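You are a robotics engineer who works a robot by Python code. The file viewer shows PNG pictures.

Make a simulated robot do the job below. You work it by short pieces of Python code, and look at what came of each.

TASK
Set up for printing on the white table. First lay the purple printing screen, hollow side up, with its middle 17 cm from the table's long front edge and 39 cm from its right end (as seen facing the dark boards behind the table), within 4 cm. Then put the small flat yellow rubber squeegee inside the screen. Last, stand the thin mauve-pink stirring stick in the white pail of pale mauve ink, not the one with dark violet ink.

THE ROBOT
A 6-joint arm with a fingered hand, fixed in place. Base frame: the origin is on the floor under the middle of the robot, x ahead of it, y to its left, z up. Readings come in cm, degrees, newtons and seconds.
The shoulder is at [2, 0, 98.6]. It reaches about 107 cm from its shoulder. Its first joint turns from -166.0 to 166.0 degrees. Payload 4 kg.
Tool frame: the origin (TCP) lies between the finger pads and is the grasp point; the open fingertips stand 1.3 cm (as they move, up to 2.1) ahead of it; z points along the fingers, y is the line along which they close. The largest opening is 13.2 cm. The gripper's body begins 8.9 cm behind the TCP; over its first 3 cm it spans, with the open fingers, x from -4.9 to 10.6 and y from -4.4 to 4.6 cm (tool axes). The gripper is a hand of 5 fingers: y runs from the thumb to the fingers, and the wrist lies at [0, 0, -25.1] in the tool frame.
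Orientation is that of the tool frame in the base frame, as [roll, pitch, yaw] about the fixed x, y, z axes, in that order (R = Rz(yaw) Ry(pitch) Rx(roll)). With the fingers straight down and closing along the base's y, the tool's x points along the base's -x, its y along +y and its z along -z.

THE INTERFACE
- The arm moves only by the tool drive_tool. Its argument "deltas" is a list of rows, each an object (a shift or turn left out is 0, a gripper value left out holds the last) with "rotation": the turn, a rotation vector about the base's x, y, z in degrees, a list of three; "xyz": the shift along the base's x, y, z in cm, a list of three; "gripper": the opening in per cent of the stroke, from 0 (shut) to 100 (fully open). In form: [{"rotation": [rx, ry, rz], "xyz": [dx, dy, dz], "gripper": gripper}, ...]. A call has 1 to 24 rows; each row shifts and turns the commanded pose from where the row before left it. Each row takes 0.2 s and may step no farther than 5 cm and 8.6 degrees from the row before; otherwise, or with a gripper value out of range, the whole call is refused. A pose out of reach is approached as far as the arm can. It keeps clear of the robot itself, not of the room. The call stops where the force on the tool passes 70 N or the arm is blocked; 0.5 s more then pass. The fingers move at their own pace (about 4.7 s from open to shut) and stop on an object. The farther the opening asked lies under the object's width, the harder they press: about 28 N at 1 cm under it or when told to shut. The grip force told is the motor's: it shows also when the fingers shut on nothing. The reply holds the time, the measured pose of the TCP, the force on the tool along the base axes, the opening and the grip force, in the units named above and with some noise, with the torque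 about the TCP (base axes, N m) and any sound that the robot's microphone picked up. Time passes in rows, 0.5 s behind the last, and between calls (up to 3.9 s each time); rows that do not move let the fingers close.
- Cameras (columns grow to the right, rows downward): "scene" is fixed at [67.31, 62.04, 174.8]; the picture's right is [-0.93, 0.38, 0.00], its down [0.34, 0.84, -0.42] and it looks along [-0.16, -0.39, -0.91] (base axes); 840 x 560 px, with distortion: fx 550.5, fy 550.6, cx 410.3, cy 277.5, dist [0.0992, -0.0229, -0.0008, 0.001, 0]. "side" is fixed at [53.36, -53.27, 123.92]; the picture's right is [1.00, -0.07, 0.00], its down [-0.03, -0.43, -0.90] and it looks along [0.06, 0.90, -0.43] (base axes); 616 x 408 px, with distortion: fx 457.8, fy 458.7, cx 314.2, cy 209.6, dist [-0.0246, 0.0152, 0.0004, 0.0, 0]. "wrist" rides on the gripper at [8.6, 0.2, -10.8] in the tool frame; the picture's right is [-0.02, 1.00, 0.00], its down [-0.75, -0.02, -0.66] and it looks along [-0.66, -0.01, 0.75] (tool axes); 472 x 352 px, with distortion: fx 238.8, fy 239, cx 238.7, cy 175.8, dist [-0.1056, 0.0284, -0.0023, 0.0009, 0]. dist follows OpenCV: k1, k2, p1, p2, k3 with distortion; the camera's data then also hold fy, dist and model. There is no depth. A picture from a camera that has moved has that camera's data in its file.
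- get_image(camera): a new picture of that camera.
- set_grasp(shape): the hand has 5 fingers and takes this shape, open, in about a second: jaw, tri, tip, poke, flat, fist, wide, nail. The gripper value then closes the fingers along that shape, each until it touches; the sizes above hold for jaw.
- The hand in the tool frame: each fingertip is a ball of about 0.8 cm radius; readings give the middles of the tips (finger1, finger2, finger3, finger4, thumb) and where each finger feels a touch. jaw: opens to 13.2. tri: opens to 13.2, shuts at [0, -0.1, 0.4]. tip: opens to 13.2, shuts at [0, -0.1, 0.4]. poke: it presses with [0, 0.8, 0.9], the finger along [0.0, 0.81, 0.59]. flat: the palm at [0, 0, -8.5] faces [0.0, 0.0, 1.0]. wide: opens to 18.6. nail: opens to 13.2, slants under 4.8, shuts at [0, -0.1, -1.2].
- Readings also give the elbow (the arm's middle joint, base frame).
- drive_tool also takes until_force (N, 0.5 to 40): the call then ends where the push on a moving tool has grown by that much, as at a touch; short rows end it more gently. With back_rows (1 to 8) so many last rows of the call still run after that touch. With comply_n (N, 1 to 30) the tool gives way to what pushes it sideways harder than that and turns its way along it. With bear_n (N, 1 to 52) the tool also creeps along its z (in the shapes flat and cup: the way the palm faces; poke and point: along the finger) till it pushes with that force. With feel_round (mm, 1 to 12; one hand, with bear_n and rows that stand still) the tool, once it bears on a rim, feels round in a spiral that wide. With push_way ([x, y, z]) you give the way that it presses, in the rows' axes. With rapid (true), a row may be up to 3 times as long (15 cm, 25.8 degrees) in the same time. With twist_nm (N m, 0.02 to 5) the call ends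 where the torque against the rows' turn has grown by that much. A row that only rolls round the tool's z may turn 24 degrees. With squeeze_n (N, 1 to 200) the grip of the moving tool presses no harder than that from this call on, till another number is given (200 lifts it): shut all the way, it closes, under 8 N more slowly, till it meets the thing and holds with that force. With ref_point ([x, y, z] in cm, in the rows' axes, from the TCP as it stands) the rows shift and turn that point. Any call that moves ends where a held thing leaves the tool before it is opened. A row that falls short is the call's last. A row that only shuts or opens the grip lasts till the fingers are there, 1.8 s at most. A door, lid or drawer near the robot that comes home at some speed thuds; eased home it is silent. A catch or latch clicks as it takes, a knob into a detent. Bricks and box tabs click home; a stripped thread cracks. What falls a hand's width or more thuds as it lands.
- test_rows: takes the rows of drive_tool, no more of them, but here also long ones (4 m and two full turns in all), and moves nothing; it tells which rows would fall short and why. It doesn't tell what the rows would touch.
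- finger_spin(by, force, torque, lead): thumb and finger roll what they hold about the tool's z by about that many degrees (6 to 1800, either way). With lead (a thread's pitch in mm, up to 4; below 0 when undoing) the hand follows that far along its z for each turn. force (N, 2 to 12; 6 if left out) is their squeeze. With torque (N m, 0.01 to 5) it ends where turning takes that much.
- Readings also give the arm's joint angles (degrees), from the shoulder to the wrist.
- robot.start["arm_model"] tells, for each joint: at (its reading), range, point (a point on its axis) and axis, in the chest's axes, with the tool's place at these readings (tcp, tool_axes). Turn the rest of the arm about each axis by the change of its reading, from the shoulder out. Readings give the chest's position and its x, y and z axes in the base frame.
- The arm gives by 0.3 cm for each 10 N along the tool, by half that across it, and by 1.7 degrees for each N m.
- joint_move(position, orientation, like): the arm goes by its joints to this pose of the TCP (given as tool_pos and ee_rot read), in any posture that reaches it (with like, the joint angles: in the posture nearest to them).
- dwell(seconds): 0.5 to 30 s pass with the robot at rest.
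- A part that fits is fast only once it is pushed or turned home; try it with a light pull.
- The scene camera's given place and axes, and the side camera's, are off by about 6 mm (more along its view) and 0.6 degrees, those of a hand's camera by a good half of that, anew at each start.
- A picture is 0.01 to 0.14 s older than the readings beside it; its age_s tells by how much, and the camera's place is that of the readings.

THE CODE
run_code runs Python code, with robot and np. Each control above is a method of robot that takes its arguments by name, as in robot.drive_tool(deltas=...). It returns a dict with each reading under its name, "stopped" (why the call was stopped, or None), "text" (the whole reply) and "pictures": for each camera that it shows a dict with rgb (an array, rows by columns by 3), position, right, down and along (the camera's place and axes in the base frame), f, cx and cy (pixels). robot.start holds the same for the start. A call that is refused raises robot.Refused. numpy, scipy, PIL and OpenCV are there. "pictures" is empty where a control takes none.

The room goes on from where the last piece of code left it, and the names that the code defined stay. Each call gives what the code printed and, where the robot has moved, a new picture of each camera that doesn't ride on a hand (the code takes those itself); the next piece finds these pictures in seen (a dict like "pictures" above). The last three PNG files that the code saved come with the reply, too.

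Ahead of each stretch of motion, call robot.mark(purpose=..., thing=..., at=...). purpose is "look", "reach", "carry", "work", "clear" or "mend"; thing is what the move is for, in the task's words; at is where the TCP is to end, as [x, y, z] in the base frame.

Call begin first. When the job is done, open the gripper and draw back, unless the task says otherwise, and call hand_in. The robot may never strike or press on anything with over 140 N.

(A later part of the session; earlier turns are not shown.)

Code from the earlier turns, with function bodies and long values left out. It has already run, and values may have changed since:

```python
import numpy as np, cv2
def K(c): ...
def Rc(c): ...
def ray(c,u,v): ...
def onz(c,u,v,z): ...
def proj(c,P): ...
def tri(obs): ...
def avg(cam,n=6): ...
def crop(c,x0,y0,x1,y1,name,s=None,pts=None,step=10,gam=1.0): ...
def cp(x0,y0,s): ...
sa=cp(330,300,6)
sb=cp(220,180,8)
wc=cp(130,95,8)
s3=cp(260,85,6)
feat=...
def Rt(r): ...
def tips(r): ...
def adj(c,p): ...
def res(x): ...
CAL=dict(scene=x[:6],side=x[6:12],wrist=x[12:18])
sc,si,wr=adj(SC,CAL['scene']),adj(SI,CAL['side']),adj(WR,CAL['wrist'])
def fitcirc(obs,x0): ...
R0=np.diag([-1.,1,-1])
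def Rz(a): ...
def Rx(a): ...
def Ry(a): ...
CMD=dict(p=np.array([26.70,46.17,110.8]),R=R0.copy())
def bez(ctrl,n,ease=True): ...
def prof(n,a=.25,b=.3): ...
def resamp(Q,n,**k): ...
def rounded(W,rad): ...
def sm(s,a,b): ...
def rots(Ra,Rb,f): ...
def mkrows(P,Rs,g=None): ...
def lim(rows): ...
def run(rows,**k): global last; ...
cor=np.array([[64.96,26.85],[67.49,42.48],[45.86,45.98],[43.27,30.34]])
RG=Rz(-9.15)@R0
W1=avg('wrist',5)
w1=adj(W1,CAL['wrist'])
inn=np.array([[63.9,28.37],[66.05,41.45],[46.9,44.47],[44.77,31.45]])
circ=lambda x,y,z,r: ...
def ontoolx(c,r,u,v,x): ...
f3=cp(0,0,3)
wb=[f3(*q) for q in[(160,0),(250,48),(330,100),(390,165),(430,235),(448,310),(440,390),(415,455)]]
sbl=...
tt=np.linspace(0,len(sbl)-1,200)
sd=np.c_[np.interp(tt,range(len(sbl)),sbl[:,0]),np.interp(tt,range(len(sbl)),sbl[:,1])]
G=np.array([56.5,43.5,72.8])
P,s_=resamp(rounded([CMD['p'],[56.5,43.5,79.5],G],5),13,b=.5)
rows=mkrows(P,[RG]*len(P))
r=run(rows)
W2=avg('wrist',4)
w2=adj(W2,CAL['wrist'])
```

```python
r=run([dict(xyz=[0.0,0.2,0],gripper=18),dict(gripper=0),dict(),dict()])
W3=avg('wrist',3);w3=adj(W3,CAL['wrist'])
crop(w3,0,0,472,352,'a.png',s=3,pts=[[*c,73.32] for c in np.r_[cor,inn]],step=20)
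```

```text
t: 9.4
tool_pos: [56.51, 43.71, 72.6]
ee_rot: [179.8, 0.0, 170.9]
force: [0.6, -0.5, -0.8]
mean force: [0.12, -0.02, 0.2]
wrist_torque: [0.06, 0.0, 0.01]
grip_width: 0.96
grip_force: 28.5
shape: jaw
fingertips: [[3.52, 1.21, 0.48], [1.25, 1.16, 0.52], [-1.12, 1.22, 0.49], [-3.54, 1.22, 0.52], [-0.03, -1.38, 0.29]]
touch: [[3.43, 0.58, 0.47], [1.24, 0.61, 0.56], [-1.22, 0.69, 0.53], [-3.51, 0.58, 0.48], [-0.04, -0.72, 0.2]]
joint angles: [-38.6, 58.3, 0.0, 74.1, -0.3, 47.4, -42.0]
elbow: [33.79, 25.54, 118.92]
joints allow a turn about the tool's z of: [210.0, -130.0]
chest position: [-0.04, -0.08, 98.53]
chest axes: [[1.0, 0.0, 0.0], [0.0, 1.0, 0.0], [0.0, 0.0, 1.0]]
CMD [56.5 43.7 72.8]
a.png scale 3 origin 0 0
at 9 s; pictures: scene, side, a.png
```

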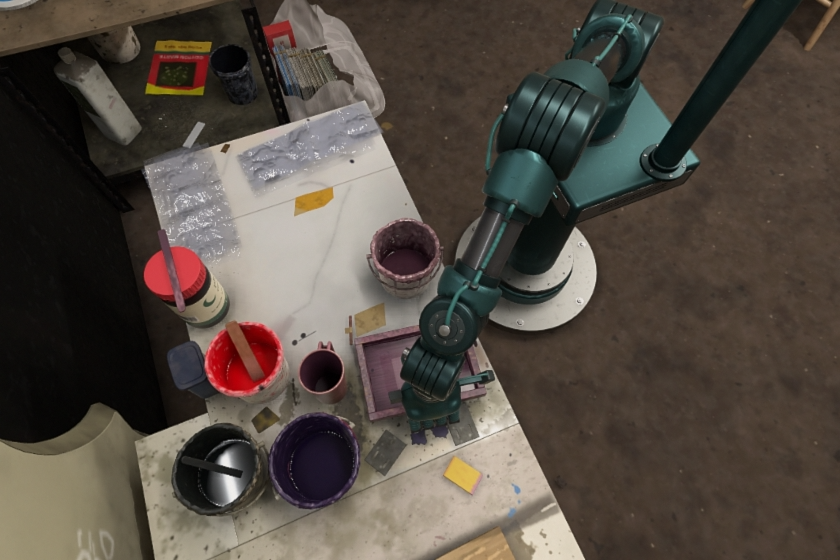

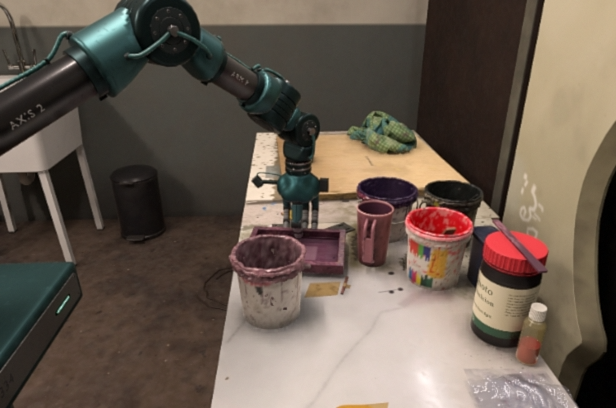

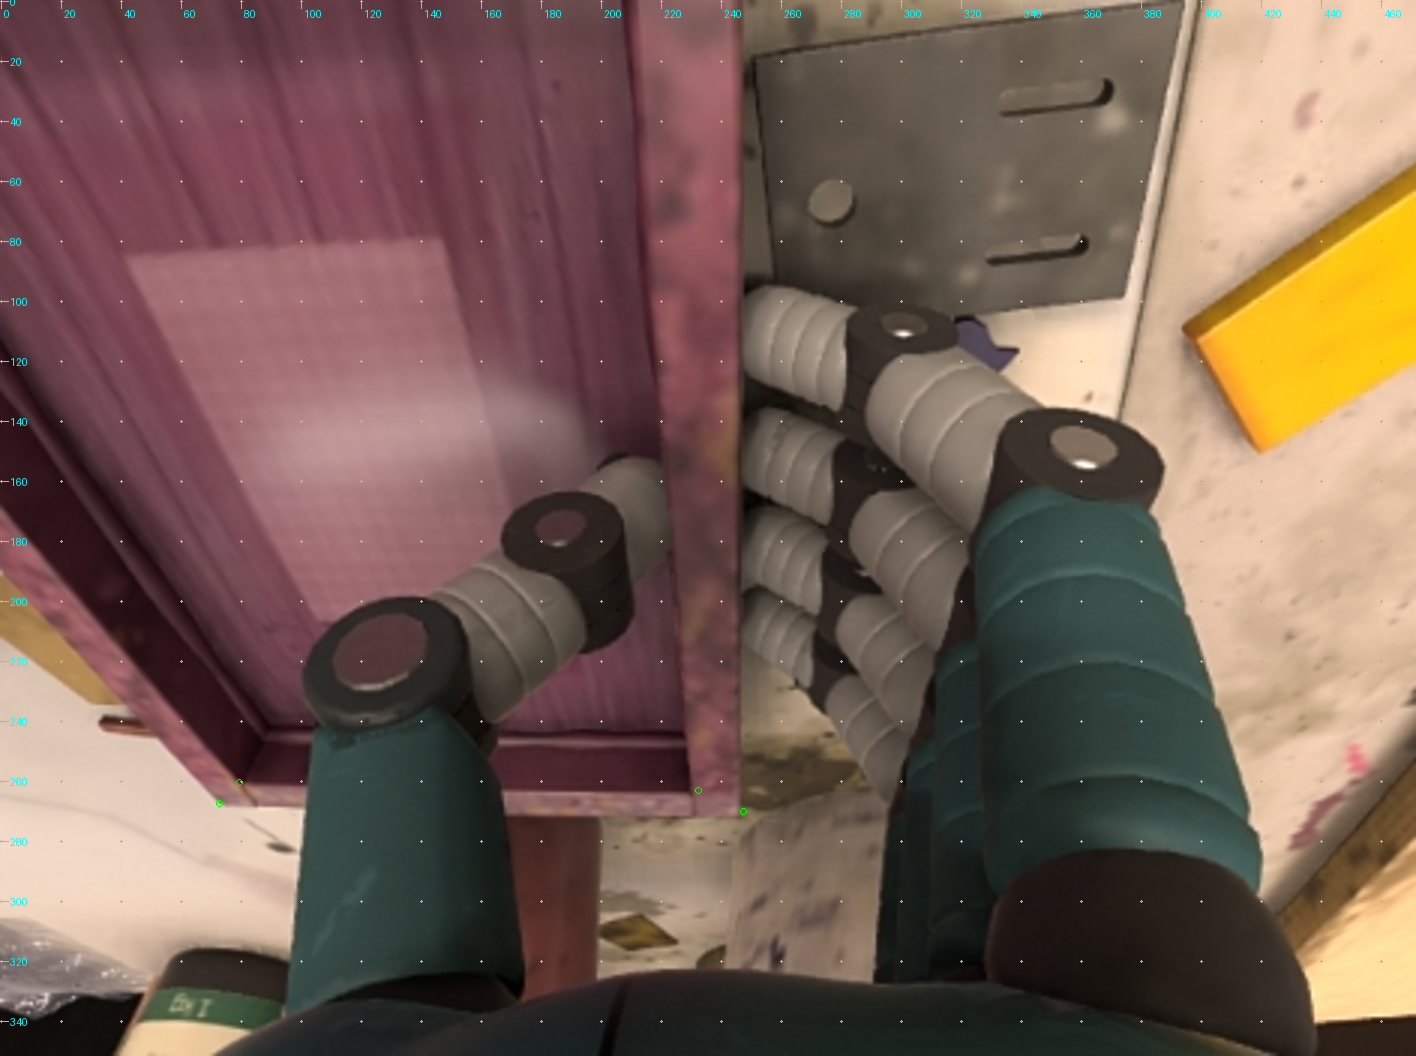

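```python
robot.mark(purpose='carry',thing='purple printing screen',at=[65.3,1.9,71.9])
P,s_=resamp(rounded([CMD['p'],CMD['p']+[-.3,0.05,5]],1),6,a=.5,b=.3)
r=run(mkrows(P,[RG]*len(P)))
W4=avg('wrist',3);w4=adj(W4,CAL['wrist'])
d=np.array([-.3,.05,5])
crop(w4,0,0,472,352,'a.png',s=3,pts=[np.array([*c,73.32])+d for c in np.r_[cor,inn]],step=20)
crop(adj(avg('side',4),CAL['side']),220,160,400,320,'b.png',s=7,pts=[np.array([*c,73.32])+d for c in np.r_[cor,inn]])
```

```text
t: 11.1
tool_pos: [56.18, 43.78, 77.79]
ee_rot: [180.0, 0.0, 170.9]
force: [0.9, -0.1, -0.5]
wrist_torque: [0.11, -0.02, 0.03]
grip_width: 0.96
grip_force: 28.1
shape: jaw
fingertips: [[3.5, 1.08, 0.51], [1.25, 1.16, 0.52], [-1.12, 1.22, 0.49], [-3.54, 1.22, 0.52], [-0.03, -1.38, 0.29]]
touch: [[3.48, 0.57, 0.52], [1.19, 0.58, 0.45], [-1.2, 0.57, 0.5], [-3.49, 0.67, 0.44], [0.01, -0.82, 0.17]]
joint angles: [-38.9, 54.1, 0.0, 74.3, -0.1, 51.7, -41.9]
elbow: [32.56, 24.14, 121.83]
joints allow a turn about the tool's z of: [210.0, -130.0]
chest position: [-0.04, -0.08, 98.53]
chest axes: [[1.0, 0.0, 0.0], [0.0, 1.0, 0.0], [0.0, 0.0, 1.0]]
CMD [56.2  43.75 77.8 ]
a.png scale 3 origin 0 0
b.png scale 7 origin 220 160
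at 11 s; pictures: scene, side, a.png, b.png
```

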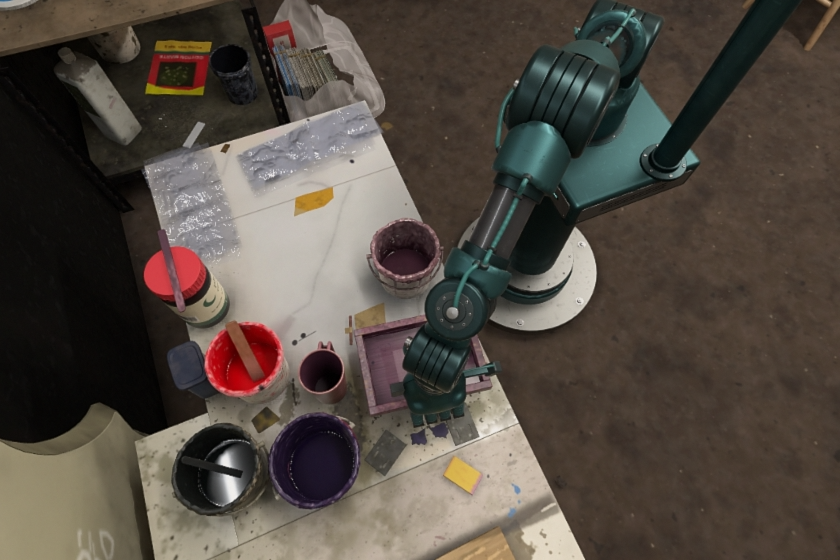

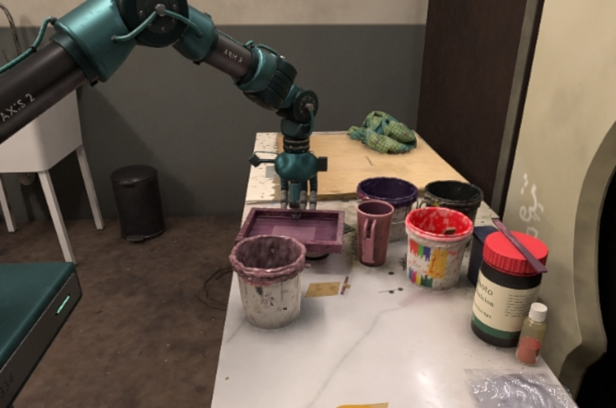

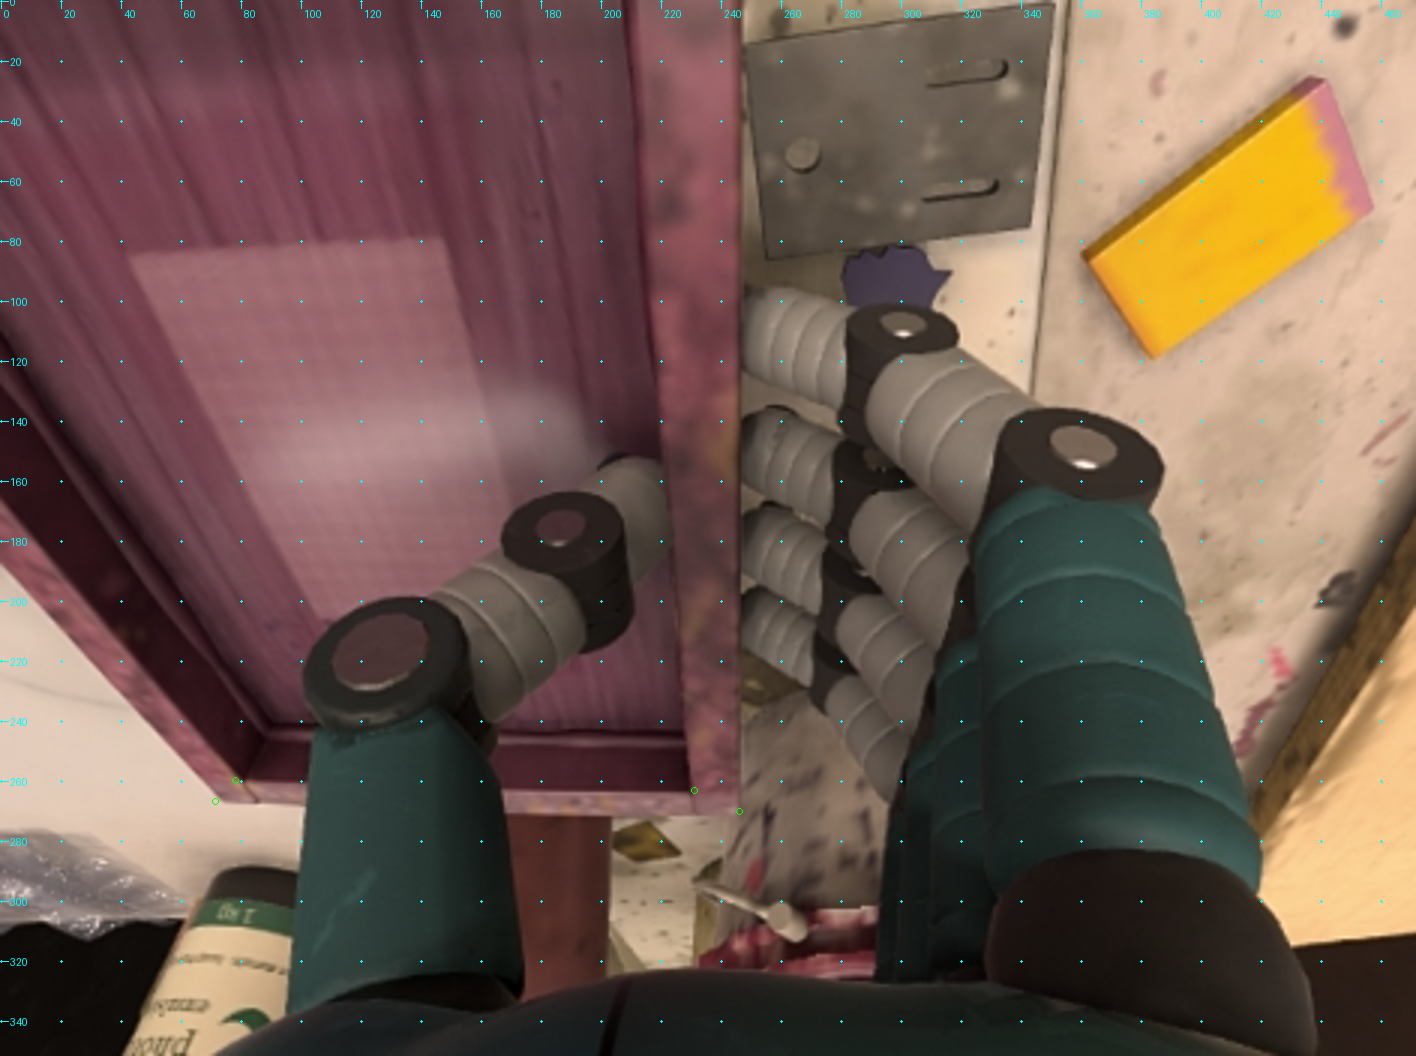

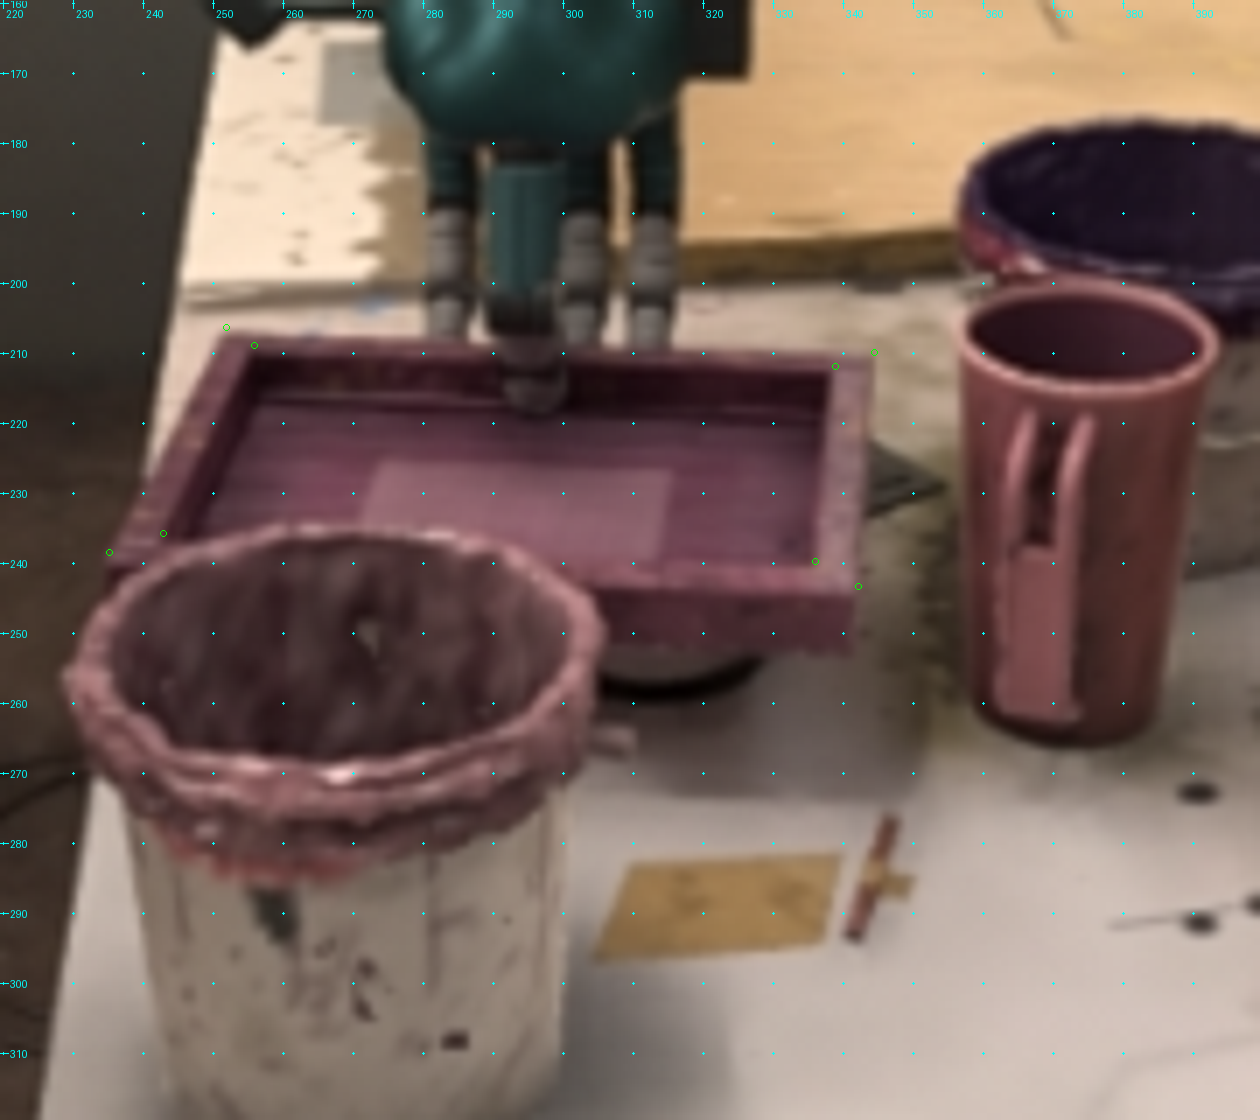

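```python
nrm=np.array([.715,-.699,0]);TG=np.array([58.8,8.3,0])
RP=Rz(-134.3)@R0
off=np.array([0,-7.33,0])
c0=CMD['p']+RG@off
ch=TG+5.0*nrm+[0,0,86]
C,s_=resamp(rounded([c0,c0+[0,0,12.2],[ch[0],ch[1],90.5],ch],[7,4.5]),24,a=.15,b=.3)
tt=np.arange(1,25)/24
Rs=rots(RG,RP,sm(tt,.19,1.0))
P=np.array([c-R@off for c,R in zip(C,Rs)])
OBS=dict(pail=(50.12,16.78,6.8,83.2),lug=(57.0,14.8,.7,81.6),mug=(72.2,33.3,4.1,83.3),mugh=(70.5,27.5,1.6,82),red=(83.6,26.1,6.9,86),violet=(77.6,46.1,7.5,82.6),jar=(89.94,7.96,5.1,88.3))
def clear(pts):
    out={}
    for k,(x,y,rr,zt) in OBS.items():
        dr=np.linalg.norm(pts[:,:2]-[x,y],axis=1)-rr;dz=pts[:,2]-zt
        d=np.where((dr>0)&(dz>0),np.hypot(dr,dz),np.maximum(dr,dz));out[k]=d.min()
    k=min(out,key=out.get);return k,round(out[k],1)
box=np.array([[x,y-7.33,1.8] for x in np.linspace(-11,11,45) for y in np.linspace(-7.95,7.95,33)])
print([clear(p+box@R.T) for p,R in zip(P,Rs)])
rows=mkrows(P,Rs);print(lim(rows));print(P.round(1));print(robot.test_rows(deltas=rows)['text'])
```

```text
[('mug', np.float64(2.4)), ('mug', np.float64(2.4)), ('mug', np.float64(2.4)), ('mug', np.float64(2.3)), ('mug', np.float64(2.4)), ('mug', np.float64(3.3)), ('mug', np.float64(4.3)), ('mug', np.float64(4.9)), ('mug', np.float64(5.0)), ('pail', np.float64(5.2)), ('pail', np.float64(5.2)), ('pail', np.float64(5.2)), ('pail', np.float64(5.3)), ('pail', np.float64(5.3)), ('pail', np.float64(5.3)), ('pail', np.float64(5.4)), ('pail', np.float64(5.4)), ('pail', np.float64(5.4)), ('pail', np.float64(5.2)), ('pail', np.float64(4.4)), ('pail', np.float64(3.5)), ('pail', np.float64(2.9)), ('pail', np.float64(2.7)), ('pail', np.float64(2.6))]
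(24, np.float64(3.26), np.float64(8.04))
[[56.2 43.8 78.3]
 [56.2 43.8 79.6]
 [56.2 43.8 81.6]
 [56.2 43.7 83.8]
 [56.5 43.3 86. ]
 [57.2 42.2 88. ]
 [58.2 40.3 89.3]
 [59.4 37.9 90. ]
 [60.6 35.3 90.1]
 [61.8 32.6 90.2]
 [63.  29.8 90.2]
 [64.2 26.9 90.2]
 [65.2 23.9 90.3]
 [66.1 20.8 90.3]
 [66.9 17.6 90.3]
 [67.6 14.4 90.4]
 [68.1 11.2 90.4]
 [68.5  8.1 90.4]
 [68.7  5.2 90.2]
 [68.8  2.9 89.4]
 [68.6  1.4 88.1]
 [68.3  0.6 87. ]
 [67.9  0.  86.2]
 [67.6 -0.3 86. ]]
every row is in reach
fingertips at the last pose, as now bent (base frame): [[70.9, 1.4, 85.4], [69.3, -0.3, 85.4], [67.6, -2.0, 85.4], [66.0, -3.7, 85.4], [66.6, 0.6, 85.6]]
at 11 s; pictures: scene, side
```

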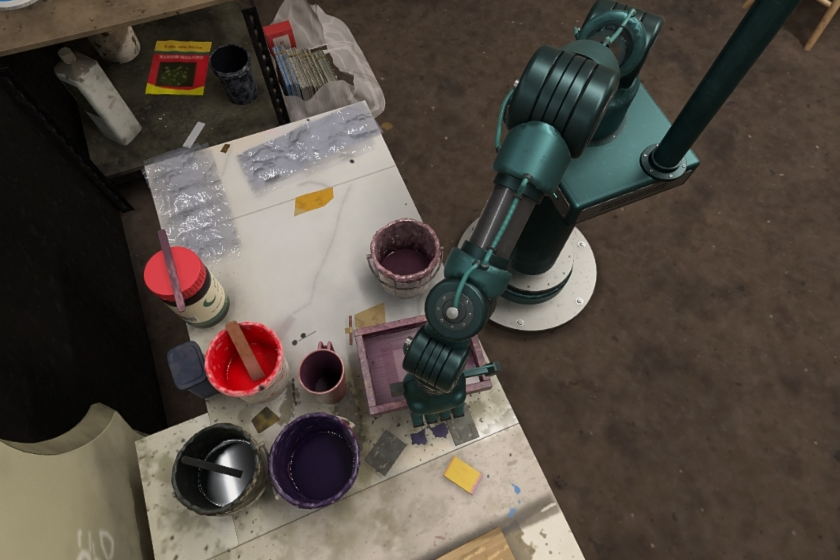

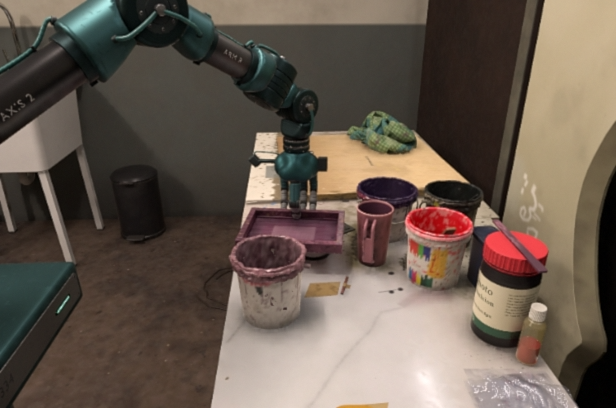

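```python
r=run(rows)
W5=avg('wrist',3);w5=adj(W5,CAL['wrist'])
stop=np.array([[x,y-7.33,-.45] for x in(-11,11) for y in(-7.92,7.92)])
pts=CMD['p']+stop@CMD['R'].T
crop(w5,0,0,472,352,'a.png',s=3,pts=list(pts)+circ(50.12,16.78,82.9,6.63)[14:],step=20)
crop(adj(avg('side',4),CAL['side']),220,160,500,400,'b.png',s=5,pts=pts)
```

```text
t: 16.4
tool_pos: [67.61, -0.3, 85.9]
ee_rot: [179.7, -0.1, 45.7]
force: [-0.4, 0.8, -0.9]
wrist_torque: [-0.09, -0.1, 0.02]
grip_width: 0.95
grip_force: 28.1
shape: jaw
fingertips: [[3.5, 1.08, 0.51], [1.25, 1.16, 0.52], [-1.12, 1.22, 0.49], [-3.54, 1.22, 0.52], [-0.03, -1.38, 0.29]]
touch: [[3.57, 0.67, 0.45], [1.2, 0.6, 0.45], [-1.23, 0.63, 0.47], [-3.48, 0.56, 0.51], [0.0, -0.78, 0.22]]
joint angles: [0.2, 43.5, 0.0, 82.6, 0.2, 53.6, 43.9]
elbow: [36.05, -0.07, 128.84]
joints allow a turn about the tool's z of: [120.0, -210.0]
chest position: [-0.04, -0.08, 98.53]
chest axes: [[1.0, -0.0001, 0.0], [0.0001, 1.0, 0.0], [0.0, 0.0, 1.0]]
CMD [67.62 -0.31 86.  ]
a.png scale 3 origin 0 0
b.png scale 5 origin 220 160
at 16 s; pictures: scene, side, a.png, b.png
```

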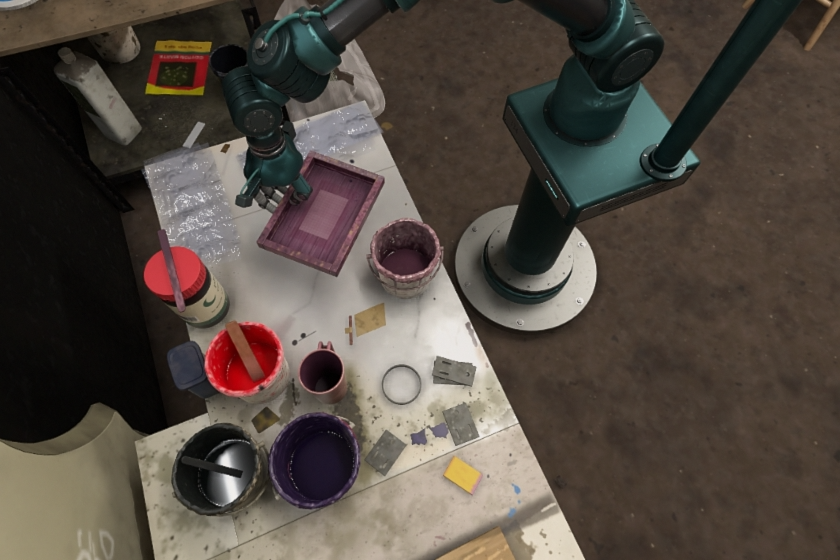

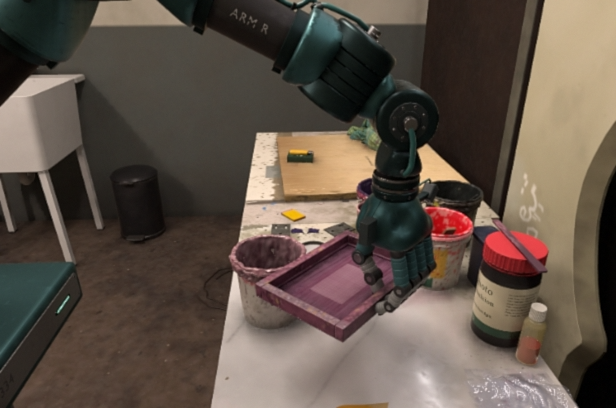

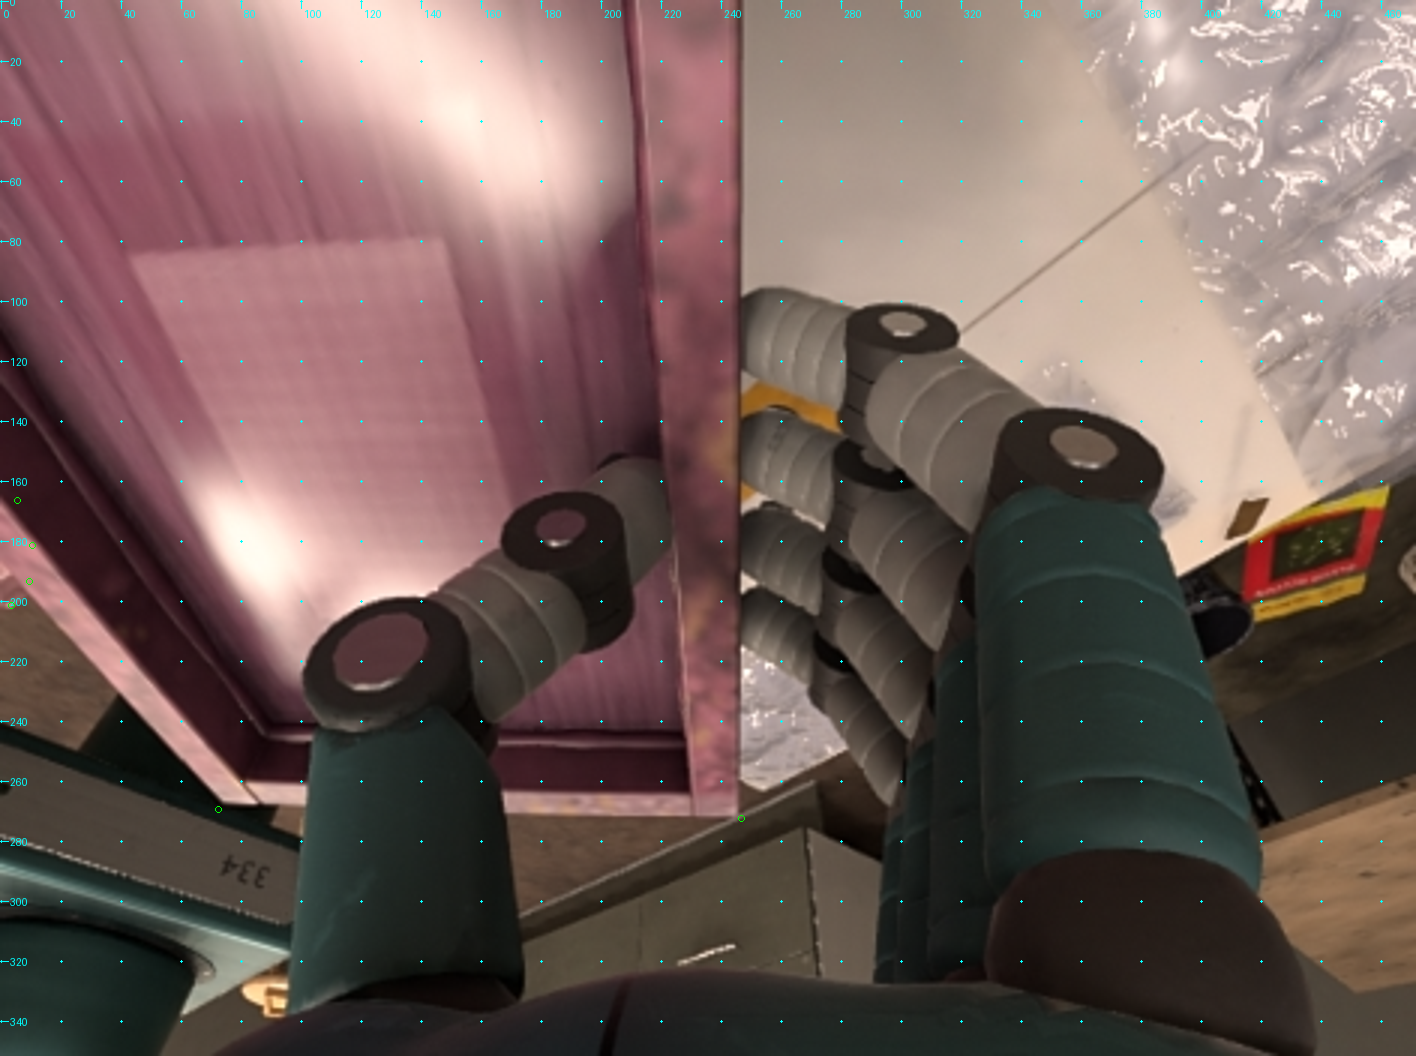

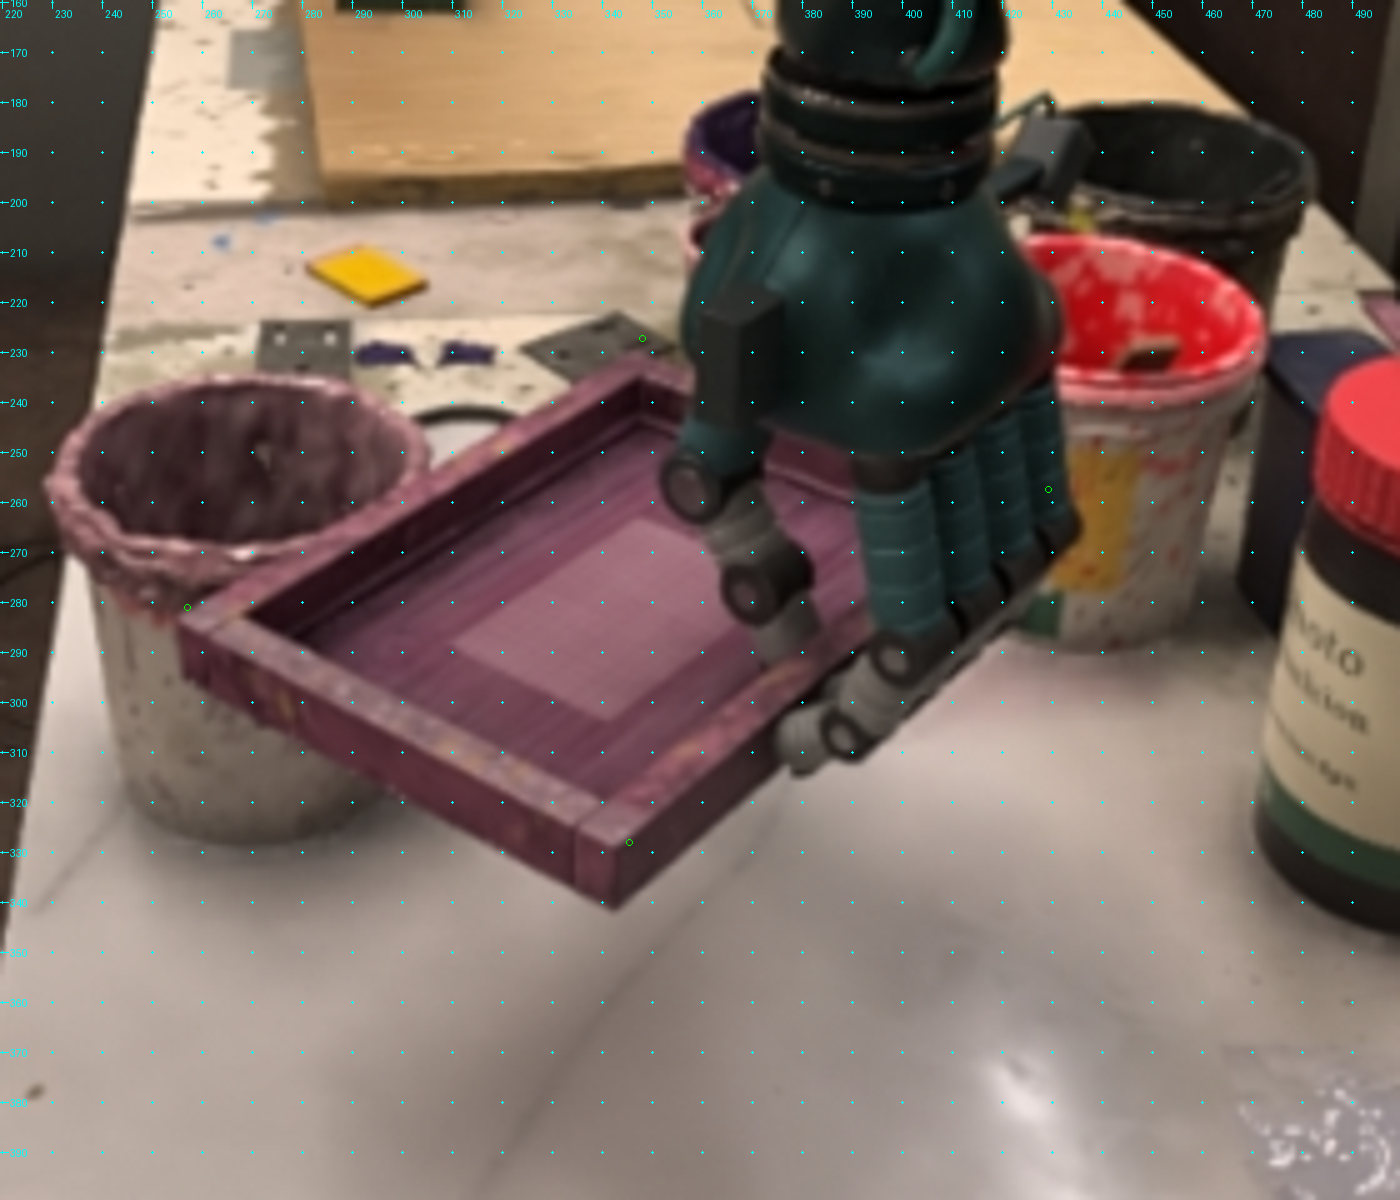

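```python
pf=TG+(1.95+7.33)*nrm
P,s_=resamp(rounded([CMD['p'],[*(pf+2.7*nrm)[:2],78.5],[pf[0],pf[1],74.2],[pf[0],pf[1],73.0]],[3,1.2]),13,b=.5)
r=run(mkrows(P,[RP]*len(P)))
if not r['stopped'] and np.linalg.norm(r['force'])<3:
    r=run([dict(xyz=[0,0,-.2])]*7,until_force=3)
W6=avg('wrist',3);w6=adj(W6,CAL['wrist'])
crop(w6,0,0,472,352,'a.png',s=2,step=20)
crop(adj(avg('side',4),CAL['side']),220,200,460,408,'b.png',s=5)
crop(adj(avg('scene',4),CAL['scene']),240,170,460,350,'c.png',s=5)
```

```text
t: 19.3
tool_pos: [65.47, 1.83, 72.87]
ee_rot: [179.7, 0.0, 45.8]
force: [0.4, 0.1, -1.3]
wrist_torque: [-0.11, -0.11, -0.01]
grip_width: 0.95
grip_force: 27.6
shape: jaw
fingertips: [[3.5, 1.08, 0.51], [1.25, 1.16, 0.52], [-1.12, 1.22, 0.49], [-3.54, 1.22, 0.52], [-0.03, -1.38, 0.29]]
touch: [[3.48, 0.59, 0.48], [1.18, 0.65, 0.51], [-1.13, 0.51, 0.53], [-3.51, 0.56, 0.5], [0.03, -0.71, 0.19]]
joint angles: [-1.6, 51.6, 0.0, 90.2, 0.2, 37.9, 45.7]
elbow: [40.19, 1.21, 123.64]
joints allow a turn about the tool's z of: [120.0, -210.0]
chest position: [-0.04, -0.08, 98.53]
chest axes: [[1.0, 0.0, 0.0], [0.0, 1.0, 0.0], [0.0, 0.0, 1.0]]
CMD [65.44  1.81 73.  ]
t: 21.3
tool_pos: [65.35, 1.84, 71.71]
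ee_rot: [179.8, 0.0, 45.8]
force: [-0.7, 0.5, -0.3]
wrist_torque: [-0.03, -0.1, 0.0]
grip_width: 0.95
grip_force: 27.7
shape: jaw
fingertips: [[3.5, 1.08, 0.51], [1.21, 1.09, 0.49], [-1.12, 1.22, 0.49], [-3.54, 1.22, 0.52], [-0.03, -1.38, 0.29]]
touch: [[3.41, 0.57, 0.5], [1.22, 0.6, 0.49], [-1.19, 0.52, 0.55], [-3.53, 0.65, 0.49], [-0.02, -0.78, 0.28]]
joint angles: [-1.6, 52.6, 0.0, 90.2, 0.0, 36.9, 45.8]
elbow: [40.71, 1.17, 122.83]
joints allow a turn about the tool's z of: [120.0, -210.0]
chest position: [-0.04, -0.08, 98.53]
chest axes: [[1.0, 0.0, 0.0], [0.0, 1.0, 0.0], [0.0, 0.0, 1.0]]
stopped in row 7: the force on the tool changed by as much as was asked; the commanded pose now lies on the row's line, as far along as the tool got
CMD [65.35  1.84 71.71]
a.png scale 2 origin 0 0
b.png scale 5 origin 220 200
c.png scale 5 origin 240 170
at 21 s; pictures: scene, side, a.png, b.png, c.png
```

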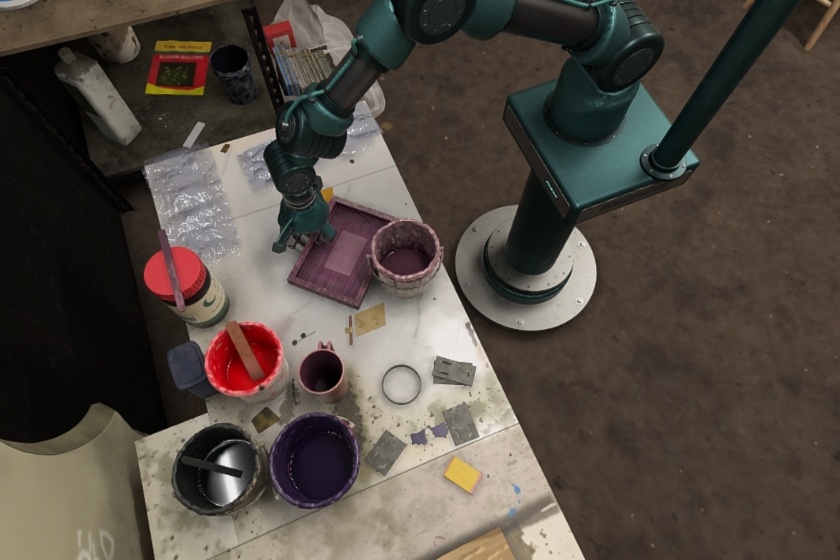

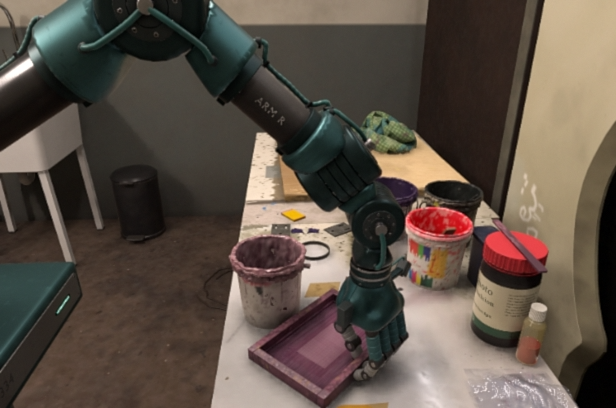

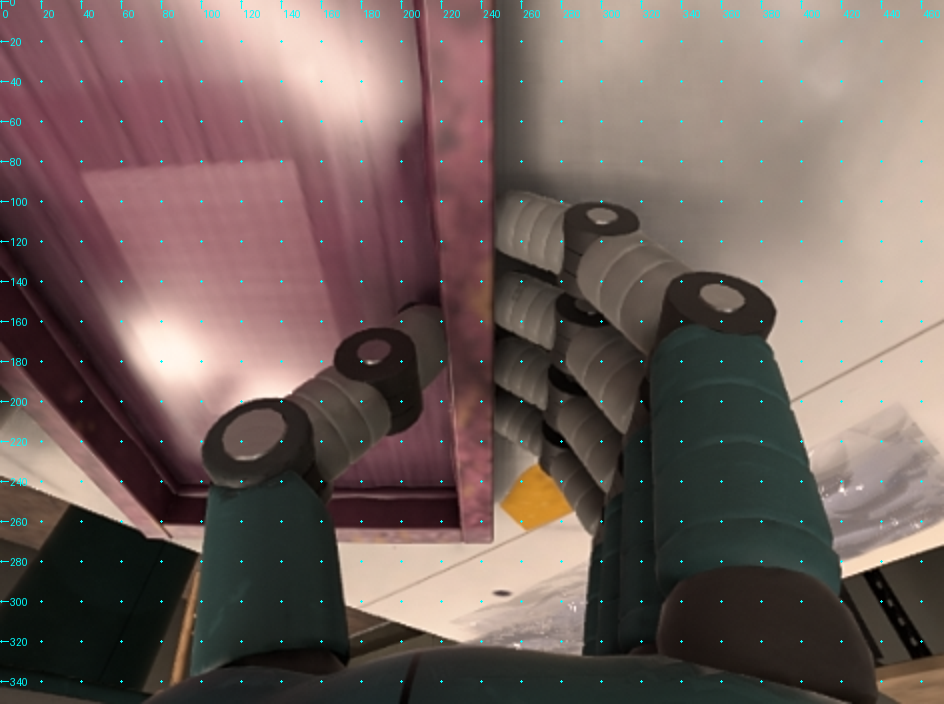

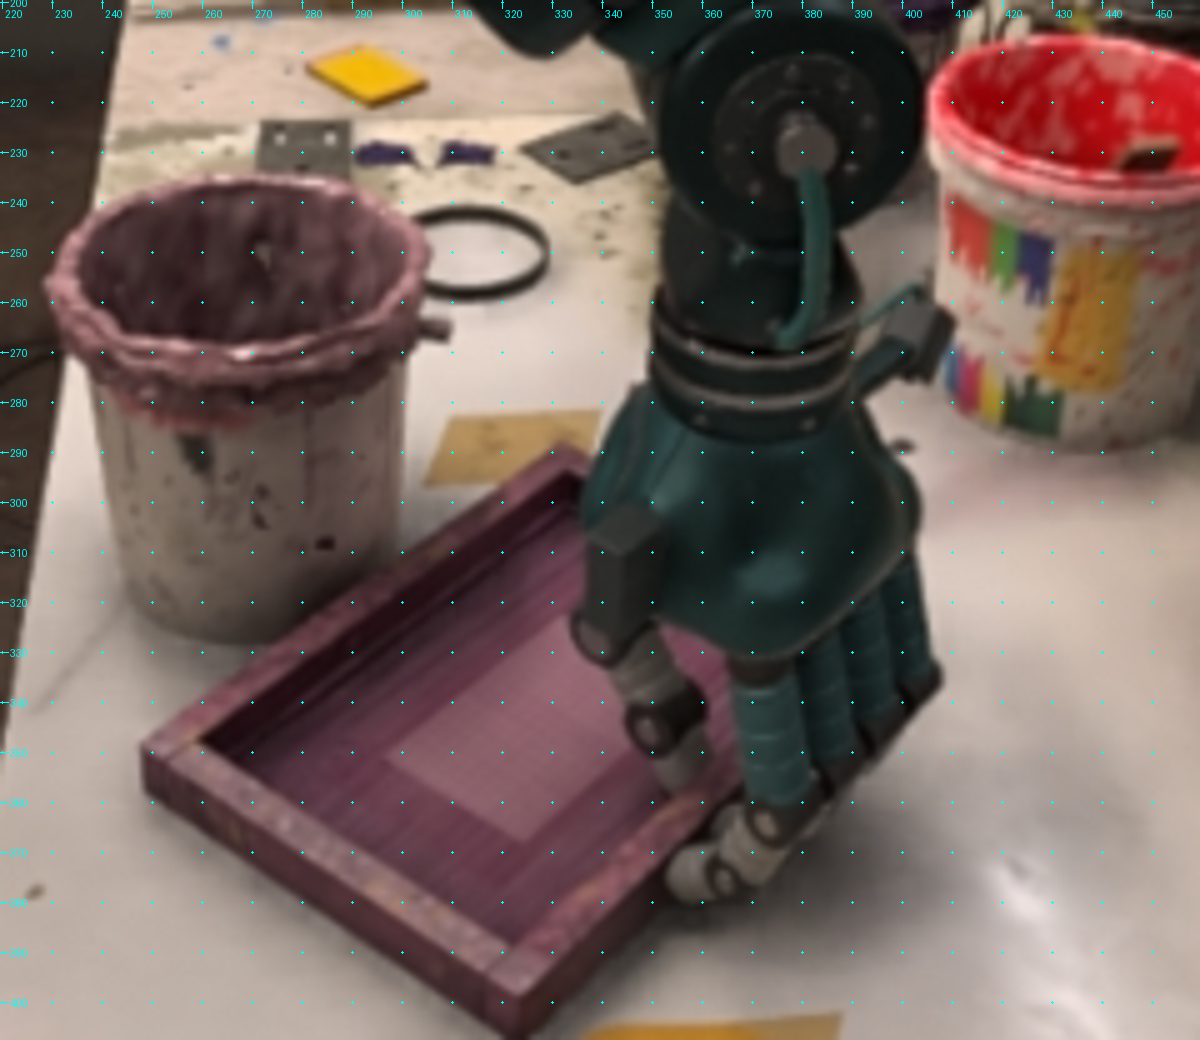

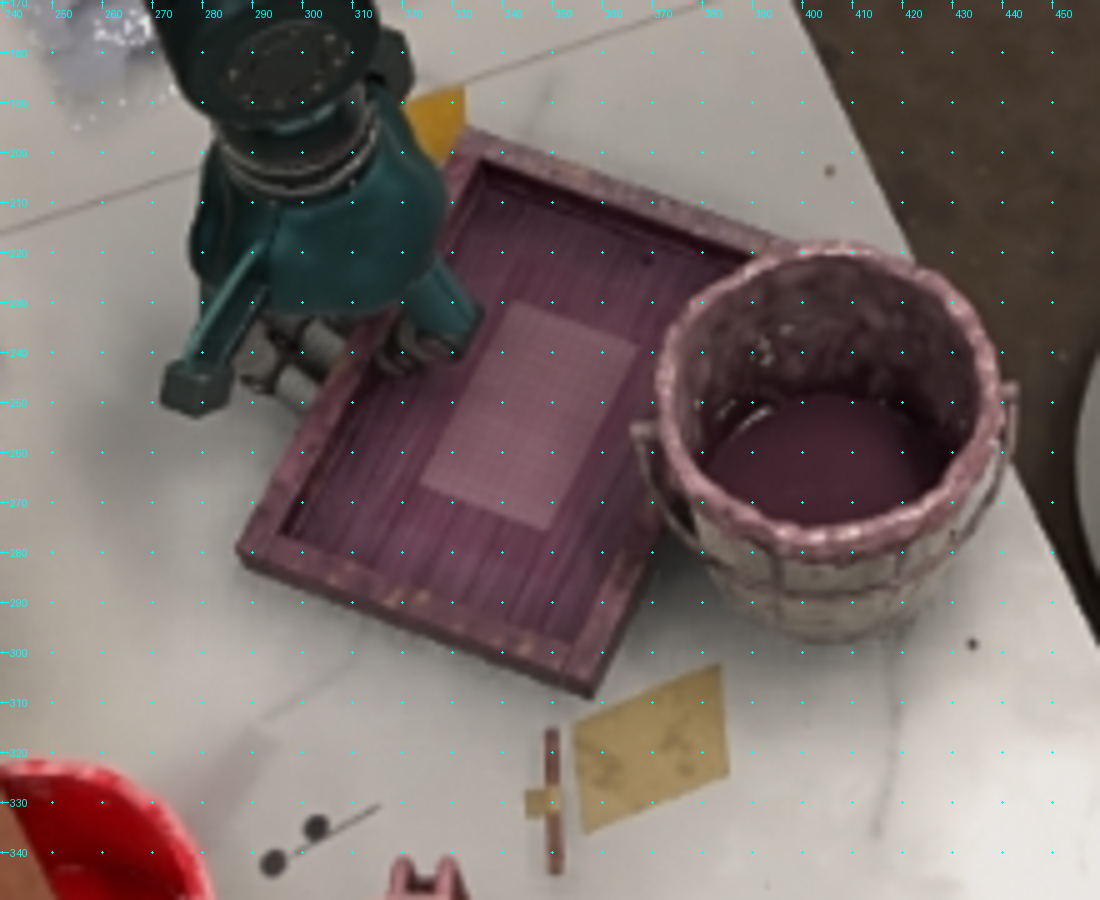

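```python
CMD['p']=np.array([65.44,1.81,71.78]);CMD['R']=RP
a5=cp(240,170,5);b5=cp(220,200,5)
c1=tri([(sc,*a5(468,126)),(si,*b5(518,990))]);c3=tri([(sc,*a5(594,686)),(si,*b5(565,442))]);print(c1,c3)
c2=onz(sc,*a5(234,549),72.3);c4=onz(si,*b5(140,750),72.3);print(c2,c4)
cm=(c1[0]+c2+c3[0]+c4)/4;print(cm,'from front',cm[0]-41.8,'from right',cm[1]+30.7,np.linalg.norm(cm[:2]-TG[:2]))
sq=[]
for k,q in zip(('sq1','sq2','sq3','sq4'),[(1090,260),(1325,80),(1374,208),(1155,360)]):
    o=feat[k][1];t=tri([(w4,*f3(*q)),(sc,*o['sc']),(si,*o['si']),(wr,*o['wr'])]);print(k,t,onz(w4,*f3(*q),70.88).round(2));sq.append(t[0])
print('bottom corner',onz(w4,*f3(1080,256),70.27).round(2),onz(w2,*f3(1192,326),70.27).round(2),onz(w2,*f3(1207,336),70.88).round(2),onz(w2,*f3(1272,451),70.88).round(2))
sq=np.array(sq);print(sq.mean(0),[np.linalg.norm(sq[i]-sq[i-1]).round(2) for i in range(4)],[np.degrees(np.arctan2(*(sq[i]-sq[i-1])[1::-1])).round(1) for i in range(4)])
```

```text
(array([57.9 , -6.44, 72.48]), [[-0.0, 0.0], [-0.1, -0.0]]) (array([61.95, 20.32, 72.22]), [[-0.8, 0.2], [-0.9, -0.1]])
[73.31796091  9.15550822 72.3       ] [46.68258196  4.19908697 72.3       ]
[59.96263572  6.8086488  72.325     ] from front 18.162635717190774 from right 37.508648797749956 1.8909918612570362
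sq1 (array([55.59, 53.2 , 70.94]), [[-0.8, -2.6], [-0.4, 0.1], [0.0, -0.2], [0.2, 0.4]]) [55.83 53.32 70.88]
sq2 (array([52.23, 57.97, 70.92]), [[0.1, -3.4], [-0.3, 0.5], [-0.1, -0.0], [-0.1, 0.6]]) [52.44 58.05 70.88]
sq3 (array([55.31, 60.23, 70.91]), [[0.3, -2.6], [-0.1, 0.5], [0.1, -0.2], [-0.3, 0.4]]) [55.52 60.32 70.88]
sq4 (array([58.7 , 55.46, 71.01]), [[-0.1, -2.1], [-0.2, 0.3], [0.3, -0.5], [-0.3, 0.0]]) [58.98 55.58 70.88]
bottom corner [55.95 53.33 70.27] [55.8  53.18 70.27] [55.71 53.14 70.88] [58.8  55.38 70.88]
[55.4575 56.715  70.945 ] [np.float64(3.85), np.float64(5.83), np.float64(3.82), np.float64(5.85)] [np.float64(-144.0), np.float64(125.2), np.float64(36.3), np.float64(-54.6)]
at 21 s; pictures: none, as the robot has not moved
```

```python
robot.mark(purpose='clear',thing='purple printing screen',at=[64.6,8,87])
RS=Rz(-54.3)@R0
p0=CMD['p'].copy()
P,s_=bez([p0,p0+[0,0,7],p0+[0,1,13],[64.6,8,87]],9,a=.45,b=.25)
Rs=rots(RP,RS,.2*sm(s_,.25,1))
P=np.r_[[p0]*3,P];Rs=np.r_[[RP]*3,Rs]
rows=mkrows(P,Rs,[20,24,26,28,28,28,34,38,42,46,50,54]);print(lim(rows))
r=run(rows)
robot.mark(purpose='reach',thing='yellow rubber squeegee',at=[55.6,56.75,70.8])
r=robot.set_grasp(shape='nail');print(r['text'])
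P,s_=bez([CMD['p'],[62,22,92],[56,54,92],[55.6,56.75,77]],21,a=.2,b=.35)
rows=mkrows(P,rots(CMD['R'],RS,sm(s_,0,.9)),np.maximum(np.linspace(95,15,21),36));print(lim(rows));print(P.round(1))
print(robot.test_rows(deltas=rows)['text'])
```

```text
Traceback (most recent call last):
  File "code18", line 5, in <module>
    P,s_=bez([p0,p0+[0,0,7],p0+[0,1,13],[64.6,8,87]],9,a=.45,b=.25)
         ~~~^^^^^^^^^^^^^^^^^^^^^^^^^^^^^^^^^^^^^^^^^^^^^^^^^^^^^^^
TypeError: bez() got an unexpected keyword argument 'a'
at 21 s; pictures: none, as the robot has not moved
```

```python
def bez(ctrl,n,**k):
    ctrl=np.array(ctrl,float);t=np.linspace(0,1,800)[:,None,None];Q=np.repeat(ctrl[None],800,0)
    while Q.shape[1]>1: Q=Q[:,:-1]*(1-t)+Q[:,1:]*t
    return resamp(Q[:,0],n,**k)
robot.mark(purpose='clear',thing='purple printing screen',at=[64.6,8,87])
P,s_=bez([p0,p0+[0,0,7],p0+[0,1,13],[64.6,8,87]],9,a=.45,b=.25)
Rs=rots(RP,RS,.2*sm(s_,.25,1))
P=np.r_[[p0]*3,P];Rs=np.r_[[RP]*3,Rs]
rows=mkrows(P,Rs,[20,24,26,28,28,28,34,38,42,46,50,54]);print(lim(rows))
r=run(rows)
robot.mark(purpose='reach',thing='yellow rubber squeegee',at=[55.6,56.75,70.8])
r=robot.set_grasp(shape='nail');print(r['text'])
P,s_=bez([CMD['p'],[62,22,92],[56,54,92],[55.6,56.75,77]],21,a=.2,b=.35)
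rows=mkrows(P,rots(CMD['R'],RS,sm(s_,0,.9)),np.maximum(np.linspace(95,15,21),36));print(lim(rows));print(P.round(1))
print(robot.test_rows(deltas=rows)['text'])
```

```text
(12, np.float64(2.61), np.float64(3.93))
t: 25.5
tool_pos: [64.59, 8.03, 87.15]
ee_rot: [-179.8, -0.2, 61.8]
force: [0.6, -0.1, -0.1]
wrist_torque: [0.0, 0.0, -0.01]
grip_width: 6.9
grip_force: 0.0
shape: jaw
fingertips: [[3.48, 4.36, 0.51], [1.18, 4.33, 0.48], [-1.15, 4.29, 0.55], [-3.49, 4.36, 0.62], [0.11, -4.41, 0.25]]
joint angles: [-7.2, 40.0, 0.0, 87.5, -0.3, 52.6, 35.6]
elbow: [34.02, 3.82, 130.64]
joints allow a turn about the tool's z of: [130.0, -200.0]
chest position: [-0.04, -0.08, 98.53]
chest axes: [[1.0, 0.0, 0.0], [0.0, 1.0, 0.0], [0.0, 0.0, 1.0]]
CMD [64.6  8.  87. ]
t: 26.4
tool_pos: [64.61, 8.02, 87.13]
ee_rot: [-179.8, -0.2, 61.8]
force: [0.8, -0.4, 0.2]
wrist_torque: [0.01, 0.02, 0.01]
grip_width: 13.17
grip_force: 0.0
shape: nail
fingertips: [[3.54, 10.05, -0.98], [1.26, 7.32, 0.52], [-1.11, 7.28, 0.61], [-3.52, 9.45, -0.45], [-0.02, -7.27, 0.55]]
joint angles: [-7.2, 40.0, 0.0, 87.5, -0.4, 52.6, 35.7]
elbow: [34.17, 4.11, 130.68]
chest position: [-0.04, -0.08, 98.53]
chest axes: [[1.0, 0.0, 0.0], [0.0, 1.0, 0.0], [0.0, 0.0, 1.0]]
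(21, np.float64(3.27), np.float64(5.28))
[[64.5  8.6 87.2]
 [64.2 10.2 87.7]
 [63.7 12.7 88.3]
 [63.2 15.7 88.9]
 [62.6 18.9 89.4]
 [62.  22.1 89.7]
 [61.4 25.3 89.9]
 [60.8 28.5 90. ]
 [60.2 31.8 89.9]
 [59.6 35.  89.7]
 [59.  38.2 89.3]
 [58.4 41.3 88.7]
 [57.8 44.5 87.9]
 [57.3 47.5 86.8]
 [56.7 50.3 85.4]
 [56.3 52.8 83.6]
 [56.  54.6 81.7]
 [55.8 55.8 79.9]
 [55.7 56.4 78.3]
 [55.6 56.7 77.3]
 [55.6 56.8 77. ]]
every row is in reach
fingertips at the last pose, as now bent (base frame): [[61.8, 65.5, 78.0], [60.8, 62.0, 76.5], [62.2, 60.0, 76.4], [65.3, 59.4, 77.5], [49.7, 52.5, 76.5]]
at 26 s; pictures: scene, side
```

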